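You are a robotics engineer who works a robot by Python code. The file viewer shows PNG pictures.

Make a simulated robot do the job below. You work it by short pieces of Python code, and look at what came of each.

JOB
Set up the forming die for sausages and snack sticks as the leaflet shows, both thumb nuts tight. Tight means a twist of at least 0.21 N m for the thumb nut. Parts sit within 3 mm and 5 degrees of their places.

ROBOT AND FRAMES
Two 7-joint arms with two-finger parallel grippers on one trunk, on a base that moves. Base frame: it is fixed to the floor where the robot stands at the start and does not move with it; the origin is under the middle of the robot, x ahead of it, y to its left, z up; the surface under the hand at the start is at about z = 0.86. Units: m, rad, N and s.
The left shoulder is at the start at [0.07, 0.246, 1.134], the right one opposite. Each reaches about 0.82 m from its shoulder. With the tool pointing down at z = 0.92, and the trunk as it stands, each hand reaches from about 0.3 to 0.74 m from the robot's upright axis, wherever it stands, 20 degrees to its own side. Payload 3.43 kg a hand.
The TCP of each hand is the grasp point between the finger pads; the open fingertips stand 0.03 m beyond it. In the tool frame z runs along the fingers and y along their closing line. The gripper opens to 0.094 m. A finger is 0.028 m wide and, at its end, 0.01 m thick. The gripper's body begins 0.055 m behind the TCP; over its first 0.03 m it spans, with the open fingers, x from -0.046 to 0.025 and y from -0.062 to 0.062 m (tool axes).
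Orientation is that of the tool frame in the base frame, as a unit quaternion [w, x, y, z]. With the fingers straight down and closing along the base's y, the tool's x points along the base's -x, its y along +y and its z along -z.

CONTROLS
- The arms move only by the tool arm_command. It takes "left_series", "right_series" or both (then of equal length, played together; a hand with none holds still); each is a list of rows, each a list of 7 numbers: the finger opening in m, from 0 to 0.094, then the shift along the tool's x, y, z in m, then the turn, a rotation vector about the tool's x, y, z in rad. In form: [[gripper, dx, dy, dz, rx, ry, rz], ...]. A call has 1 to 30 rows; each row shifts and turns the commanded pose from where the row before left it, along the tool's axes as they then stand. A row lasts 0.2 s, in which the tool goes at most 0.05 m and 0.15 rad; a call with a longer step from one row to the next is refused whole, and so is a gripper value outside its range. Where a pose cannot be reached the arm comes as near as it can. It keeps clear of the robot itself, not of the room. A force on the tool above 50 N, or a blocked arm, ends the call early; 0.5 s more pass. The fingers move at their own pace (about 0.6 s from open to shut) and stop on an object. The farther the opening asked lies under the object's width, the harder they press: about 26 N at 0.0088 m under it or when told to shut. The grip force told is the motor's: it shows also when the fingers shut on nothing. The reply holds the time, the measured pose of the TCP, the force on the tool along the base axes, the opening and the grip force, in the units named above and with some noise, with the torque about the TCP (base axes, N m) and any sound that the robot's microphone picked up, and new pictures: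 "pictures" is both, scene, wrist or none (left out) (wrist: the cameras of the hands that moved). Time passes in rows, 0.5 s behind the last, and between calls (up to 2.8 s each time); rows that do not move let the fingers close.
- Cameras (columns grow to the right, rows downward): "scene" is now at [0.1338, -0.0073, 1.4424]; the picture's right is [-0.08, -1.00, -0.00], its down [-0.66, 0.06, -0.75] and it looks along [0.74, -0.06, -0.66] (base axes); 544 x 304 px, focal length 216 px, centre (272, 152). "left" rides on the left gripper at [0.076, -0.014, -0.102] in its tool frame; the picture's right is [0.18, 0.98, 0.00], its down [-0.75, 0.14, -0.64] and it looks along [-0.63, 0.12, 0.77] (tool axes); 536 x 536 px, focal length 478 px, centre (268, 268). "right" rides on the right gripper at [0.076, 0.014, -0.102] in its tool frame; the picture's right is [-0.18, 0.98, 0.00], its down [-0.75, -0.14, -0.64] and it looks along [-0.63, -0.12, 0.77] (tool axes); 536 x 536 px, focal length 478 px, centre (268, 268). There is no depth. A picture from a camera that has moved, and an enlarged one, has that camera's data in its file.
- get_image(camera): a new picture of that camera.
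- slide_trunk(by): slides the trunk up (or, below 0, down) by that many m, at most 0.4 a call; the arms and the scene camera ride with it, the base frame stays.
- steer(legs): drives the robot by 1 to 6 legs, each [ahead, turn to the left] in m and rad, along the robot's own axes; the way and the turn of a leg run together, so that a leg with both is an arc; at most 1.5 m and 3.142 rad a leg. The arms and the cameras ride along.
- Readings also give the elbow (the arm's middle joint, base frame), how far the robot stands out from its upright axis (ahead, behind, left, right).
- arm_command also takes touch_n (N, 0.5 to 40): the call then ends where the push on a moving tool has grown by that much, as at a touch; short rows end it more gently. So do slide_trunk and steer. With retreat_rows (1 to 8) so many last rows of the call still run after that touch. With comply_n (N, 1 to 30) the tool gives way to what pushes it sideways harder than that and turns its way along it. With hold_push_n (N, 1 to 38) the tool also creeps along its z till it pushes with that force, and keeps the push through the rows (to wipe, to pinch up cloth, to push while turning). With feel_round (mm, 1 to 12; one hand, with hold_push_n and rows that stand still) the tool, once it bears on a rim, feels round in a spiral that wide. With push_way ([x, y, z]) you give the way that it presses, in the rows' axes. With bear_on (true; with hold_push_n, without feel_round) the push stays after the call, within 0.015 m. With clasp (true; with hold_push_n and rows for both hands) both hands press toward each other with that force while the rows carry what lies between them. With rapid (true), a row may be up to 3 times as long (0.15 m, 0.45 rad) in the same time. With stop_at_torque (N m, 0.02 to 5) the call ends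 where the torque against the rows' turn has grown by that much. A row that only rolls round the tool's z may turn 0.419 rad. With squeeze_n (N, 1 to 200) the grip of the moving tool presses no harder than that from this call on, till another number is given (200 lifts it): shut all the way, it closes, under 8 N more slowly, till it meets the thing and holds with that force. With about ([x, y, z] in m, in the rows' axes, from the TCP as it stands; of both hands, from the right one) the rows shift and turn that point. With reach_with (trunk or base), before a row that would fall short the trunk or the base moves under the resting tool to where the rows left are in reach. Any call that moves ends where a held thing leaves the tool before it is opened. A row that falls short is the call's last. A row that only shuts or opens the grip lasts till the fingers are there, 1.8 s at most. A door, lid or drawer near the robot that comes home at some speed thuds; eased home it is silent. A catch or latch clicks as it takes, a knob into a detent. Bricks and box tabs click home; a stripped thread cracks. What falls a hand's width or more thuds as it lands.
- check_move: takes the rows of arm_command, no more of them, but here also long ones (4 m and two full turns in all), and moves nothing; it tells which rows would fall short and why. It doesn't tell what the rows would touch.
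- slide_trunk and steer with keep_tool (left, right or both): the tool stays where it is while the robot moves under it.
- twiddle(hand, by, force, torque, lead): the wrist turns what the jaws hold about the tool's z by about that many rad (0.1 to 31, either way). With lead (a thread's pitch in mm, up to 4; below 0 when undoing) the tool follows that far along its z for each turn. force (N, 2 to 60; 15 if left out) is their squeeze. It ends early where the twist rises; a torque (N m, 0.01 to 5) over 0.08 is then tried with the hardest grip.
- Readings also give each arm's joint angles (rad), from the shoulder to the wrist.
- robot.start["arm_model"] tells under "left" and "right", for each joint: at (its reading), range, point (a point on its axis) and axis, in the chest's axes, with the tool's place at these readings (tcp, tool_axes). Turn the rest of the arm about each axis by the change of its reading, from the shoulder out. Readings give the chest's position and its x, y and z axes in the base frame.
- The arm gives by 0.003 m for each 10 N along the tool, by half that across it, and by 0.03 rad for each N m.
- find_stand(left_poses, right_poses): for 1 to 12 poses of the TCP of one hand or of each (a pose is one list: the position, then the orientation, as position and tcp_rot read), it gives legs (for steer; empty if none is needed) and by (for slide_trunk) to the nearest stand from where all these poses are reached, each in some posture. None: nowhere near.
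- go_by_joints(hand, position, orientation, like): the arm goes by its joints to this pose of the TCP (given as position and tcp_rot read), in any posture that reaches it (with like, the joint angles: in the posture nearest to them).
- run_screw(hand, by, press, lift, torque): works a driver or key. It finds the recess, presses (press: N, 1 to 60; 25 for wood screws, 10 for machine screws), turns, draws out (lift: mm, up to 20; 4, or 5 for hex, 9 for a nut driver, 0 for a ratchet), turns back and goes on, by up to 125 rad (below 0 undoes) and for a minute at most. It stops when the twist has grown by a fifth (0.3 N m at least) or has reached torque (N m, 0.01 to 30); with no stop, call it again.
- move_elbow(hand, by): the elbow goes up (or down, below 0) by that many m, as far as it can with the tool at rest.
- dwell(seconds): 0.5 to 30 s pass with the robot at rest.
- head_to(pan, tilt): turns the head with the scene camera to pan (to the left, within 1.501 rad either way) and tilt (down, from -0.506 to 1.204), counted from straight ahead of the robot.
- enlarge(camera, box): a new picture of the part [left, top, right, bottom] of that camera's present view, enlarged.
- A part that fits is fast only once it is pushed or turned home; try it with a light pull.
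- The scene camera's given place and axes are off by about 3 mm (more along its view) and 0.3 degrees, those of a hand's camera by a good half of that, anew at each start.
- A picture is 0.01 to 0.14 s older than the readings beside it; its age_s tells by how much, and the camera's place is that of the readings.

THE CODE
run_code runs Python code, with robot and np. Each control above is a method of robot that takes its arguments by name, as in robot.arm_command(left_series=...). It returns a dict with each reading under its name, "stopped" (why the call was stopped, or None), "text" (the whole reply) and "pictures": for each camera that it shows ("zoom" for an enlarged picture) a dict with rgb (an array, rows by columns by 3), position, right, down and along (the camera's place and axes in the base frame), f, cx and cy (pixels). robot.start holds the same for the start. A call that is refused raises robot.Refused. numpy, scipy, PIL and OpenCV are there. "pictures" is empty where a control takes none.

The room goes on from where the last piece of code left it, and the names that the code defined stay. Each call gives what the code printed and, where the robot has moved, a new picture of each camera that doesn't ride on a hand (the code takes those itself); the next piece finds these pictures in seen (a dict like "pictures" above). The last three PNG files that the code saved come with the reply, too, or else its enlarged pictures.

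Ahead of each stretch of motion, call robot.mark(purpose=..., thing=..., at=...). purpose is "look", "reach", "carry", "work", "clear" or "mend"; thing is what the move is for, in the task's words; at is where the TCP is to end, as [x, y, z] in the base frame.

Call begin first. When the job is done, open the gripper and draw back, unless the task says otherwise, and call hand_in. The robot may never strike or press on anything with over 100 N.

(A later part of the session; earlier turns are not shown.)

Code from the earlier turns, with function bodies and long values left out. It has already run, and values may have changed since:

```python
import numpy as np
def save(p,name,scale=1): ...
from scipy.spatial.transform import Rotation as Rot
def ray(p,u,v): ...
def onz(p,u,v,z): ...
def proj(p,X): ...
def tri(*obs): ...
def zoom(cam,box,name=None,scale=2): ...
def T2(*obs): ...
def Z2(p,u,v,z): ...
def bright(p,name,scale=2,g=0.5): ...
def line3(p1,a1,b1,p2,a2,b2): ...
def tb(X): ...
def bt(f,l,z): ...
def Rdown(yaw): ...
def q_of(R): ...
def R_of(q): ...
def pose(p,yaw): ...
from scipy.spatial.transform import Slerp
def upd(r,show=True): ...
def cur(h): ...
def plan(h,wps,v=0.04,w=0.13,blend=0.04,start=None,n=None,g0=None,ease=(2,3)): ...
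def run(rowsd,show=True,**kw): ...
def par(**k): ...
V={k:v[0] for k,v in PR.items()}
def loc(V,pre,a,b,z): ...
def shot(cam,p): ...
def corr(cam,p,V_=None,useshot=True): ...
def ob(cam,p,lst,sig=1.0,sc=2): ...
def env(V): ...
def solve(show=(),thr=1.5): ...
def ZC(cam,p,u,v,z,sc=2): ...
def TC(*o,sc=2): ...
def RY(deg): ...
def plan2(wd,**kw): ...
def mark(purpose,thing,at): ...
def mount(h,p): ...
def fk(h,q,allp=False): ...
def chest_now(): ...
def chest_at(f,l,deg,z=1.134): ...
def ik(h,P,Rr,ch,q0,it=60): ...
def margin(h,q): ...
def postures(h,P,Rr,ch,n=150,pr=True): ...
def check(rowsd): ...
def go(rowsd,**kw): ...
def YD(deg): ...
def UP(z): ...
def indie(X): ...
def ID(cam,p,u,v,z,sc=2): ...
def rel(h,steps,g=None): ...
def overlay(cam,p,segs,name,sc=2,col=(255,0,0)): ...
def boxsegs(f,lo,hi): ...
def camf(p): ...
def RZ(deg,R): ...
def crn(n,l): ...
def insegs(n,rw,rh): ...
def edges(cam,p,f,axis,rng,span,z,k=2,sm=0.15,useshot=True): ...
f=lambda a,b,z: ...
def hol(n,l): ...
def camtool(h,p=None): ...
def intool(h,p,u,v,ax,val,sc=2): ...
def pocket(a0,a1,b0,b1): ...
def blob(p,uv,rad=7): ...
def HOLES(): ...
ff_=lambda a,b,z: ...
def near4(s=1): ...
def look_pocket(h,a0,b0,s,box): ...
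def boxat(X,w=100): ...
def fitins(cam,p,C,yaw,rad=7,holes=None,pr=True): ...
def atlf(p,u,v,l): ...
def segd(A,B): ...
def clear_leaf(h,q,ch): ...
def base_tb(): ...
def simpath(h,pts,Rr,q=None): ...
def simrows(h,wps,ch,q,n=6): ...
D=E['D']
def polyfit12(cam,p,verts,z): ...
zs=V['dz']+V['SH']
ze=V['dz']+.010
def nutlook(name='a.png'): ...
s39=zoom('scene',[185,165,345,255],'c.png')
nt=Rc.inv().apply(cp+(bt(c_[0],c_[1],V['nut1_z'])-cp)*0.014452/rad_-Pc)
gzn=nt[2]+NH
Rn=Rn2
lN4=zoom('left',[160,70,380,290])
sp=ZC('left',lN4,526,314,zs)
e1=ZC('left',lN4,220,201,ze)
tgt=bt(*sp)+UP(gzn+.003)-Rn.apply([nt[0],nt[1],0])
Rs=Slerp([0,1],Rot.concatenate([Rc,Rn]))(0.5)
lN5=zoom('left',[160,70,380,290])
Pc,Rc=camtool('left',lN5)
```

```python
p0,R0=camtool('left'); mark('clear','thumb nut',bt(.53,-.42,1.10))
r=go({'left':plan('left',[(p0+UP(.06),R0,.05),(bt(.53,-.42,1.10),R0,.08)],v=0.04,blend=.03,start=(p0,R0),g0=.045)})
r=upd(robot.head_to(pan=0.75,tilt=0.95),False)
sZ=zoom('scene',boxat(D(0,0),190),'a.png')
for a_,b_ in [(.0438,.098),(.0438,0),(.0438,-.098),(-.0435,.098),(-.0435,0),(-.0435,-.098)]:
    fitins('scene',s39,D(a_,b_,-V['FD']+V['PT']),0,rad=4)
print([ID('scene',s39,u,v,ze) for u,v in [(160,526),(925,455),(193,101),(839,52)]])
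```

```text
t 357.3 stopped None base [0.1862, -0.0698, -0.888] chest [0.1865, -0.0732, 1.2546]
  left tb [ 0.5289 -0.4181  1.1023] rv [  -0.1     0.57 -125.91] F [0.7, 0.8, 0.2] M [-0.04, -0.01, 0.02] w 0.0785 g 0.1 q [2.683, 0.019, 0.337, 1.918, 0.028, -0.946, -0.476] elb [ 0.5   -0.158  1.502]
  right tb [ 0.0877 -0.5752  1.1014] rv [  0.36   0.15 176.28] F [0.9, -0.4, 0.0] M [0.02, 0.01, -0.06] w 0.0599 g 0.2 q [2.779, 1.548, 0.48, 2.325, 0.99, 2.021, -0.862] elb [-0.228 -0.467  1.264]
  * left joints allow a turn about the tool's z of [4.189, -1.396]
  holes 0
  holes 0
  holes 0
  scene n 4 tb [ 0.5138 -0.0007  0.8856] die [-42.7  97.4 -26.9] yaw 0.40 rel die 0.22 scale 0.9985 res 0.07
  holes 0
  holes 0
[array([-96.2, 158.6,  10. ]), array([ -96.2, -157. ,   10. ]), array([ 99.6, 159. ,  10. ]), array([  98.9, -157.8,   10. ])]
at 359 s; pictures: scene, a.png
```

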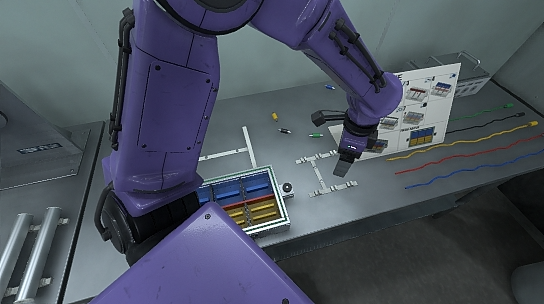

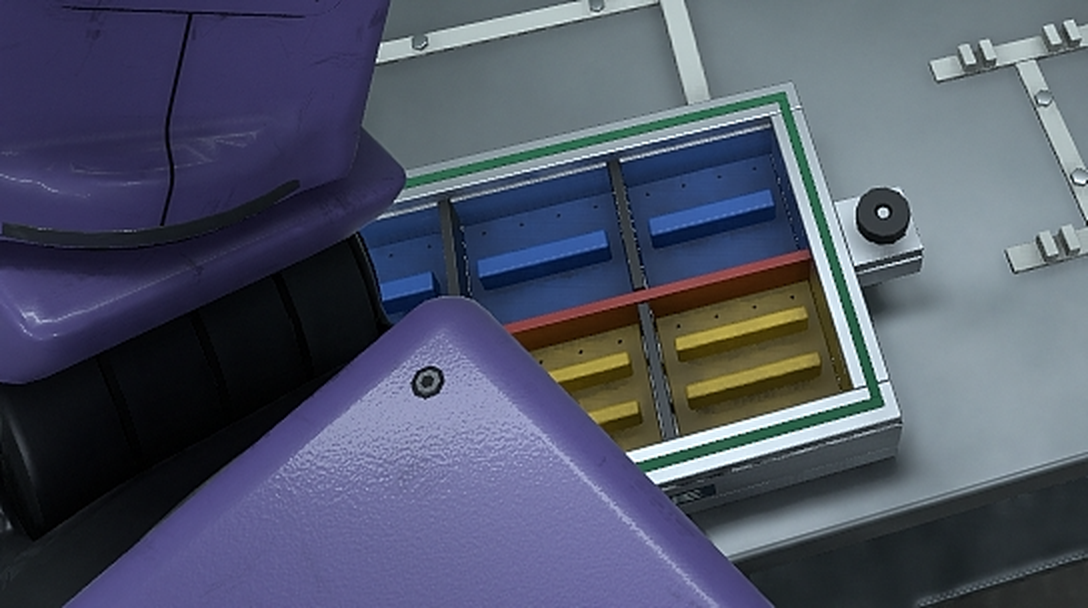

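```python
zp=V['dz']-V['FD']+V['PT']
for nm,b0,a0,(h1,h2) in [('blue L',97.8,43.5,((264,178),(398,167))),('blue M',0,43.5,((461,162),(593,152))),('blue R',-97.8,43.5,((656,147),(786,136))),('yel L',97.8,-43.5,((256,348),(399,335))),('yel M',0,-43.5,((466,330),(607,318))),('yel R',-97.8,-43.5,((678,312),(817,300)))]:
    A=ID('scene',s39,*h1,zp);B=ID('scene',s39,*h2,zp); c=(A+B)/2
    print(nm,'off mm',round(c[0]-V['HA']*1e3-a0,1),round(c[1]-b0,1),'deg',round(np.degrees(np.arctan2(-(A-B)[0],(A-B)[1])),1))
print('right nut',ID('scene',sZ,883,213,zs),'left nut',ID('scene',s39,106,289,zs))
```

```text
blue L off mm -0.4 -0.4 deg 0.1
blue M off mm -0.6 -0.2 deg -0.3
blue R off mm -0.7 -0.2 deg 0.3
yel L off mm 0.7 -0.1 deg 0.3
yel M off mm 0.4 0.8 deg -0.1
yel R off mm 0.3 -0.6 deg -0.0
right nut [  -0.1 -185.7   26.4] left nut [  0.3 186.   26.4]
at 359 s; pictures: none, as the robot has not moved
```

Request:
hand_in()

```text
Handed in.
```

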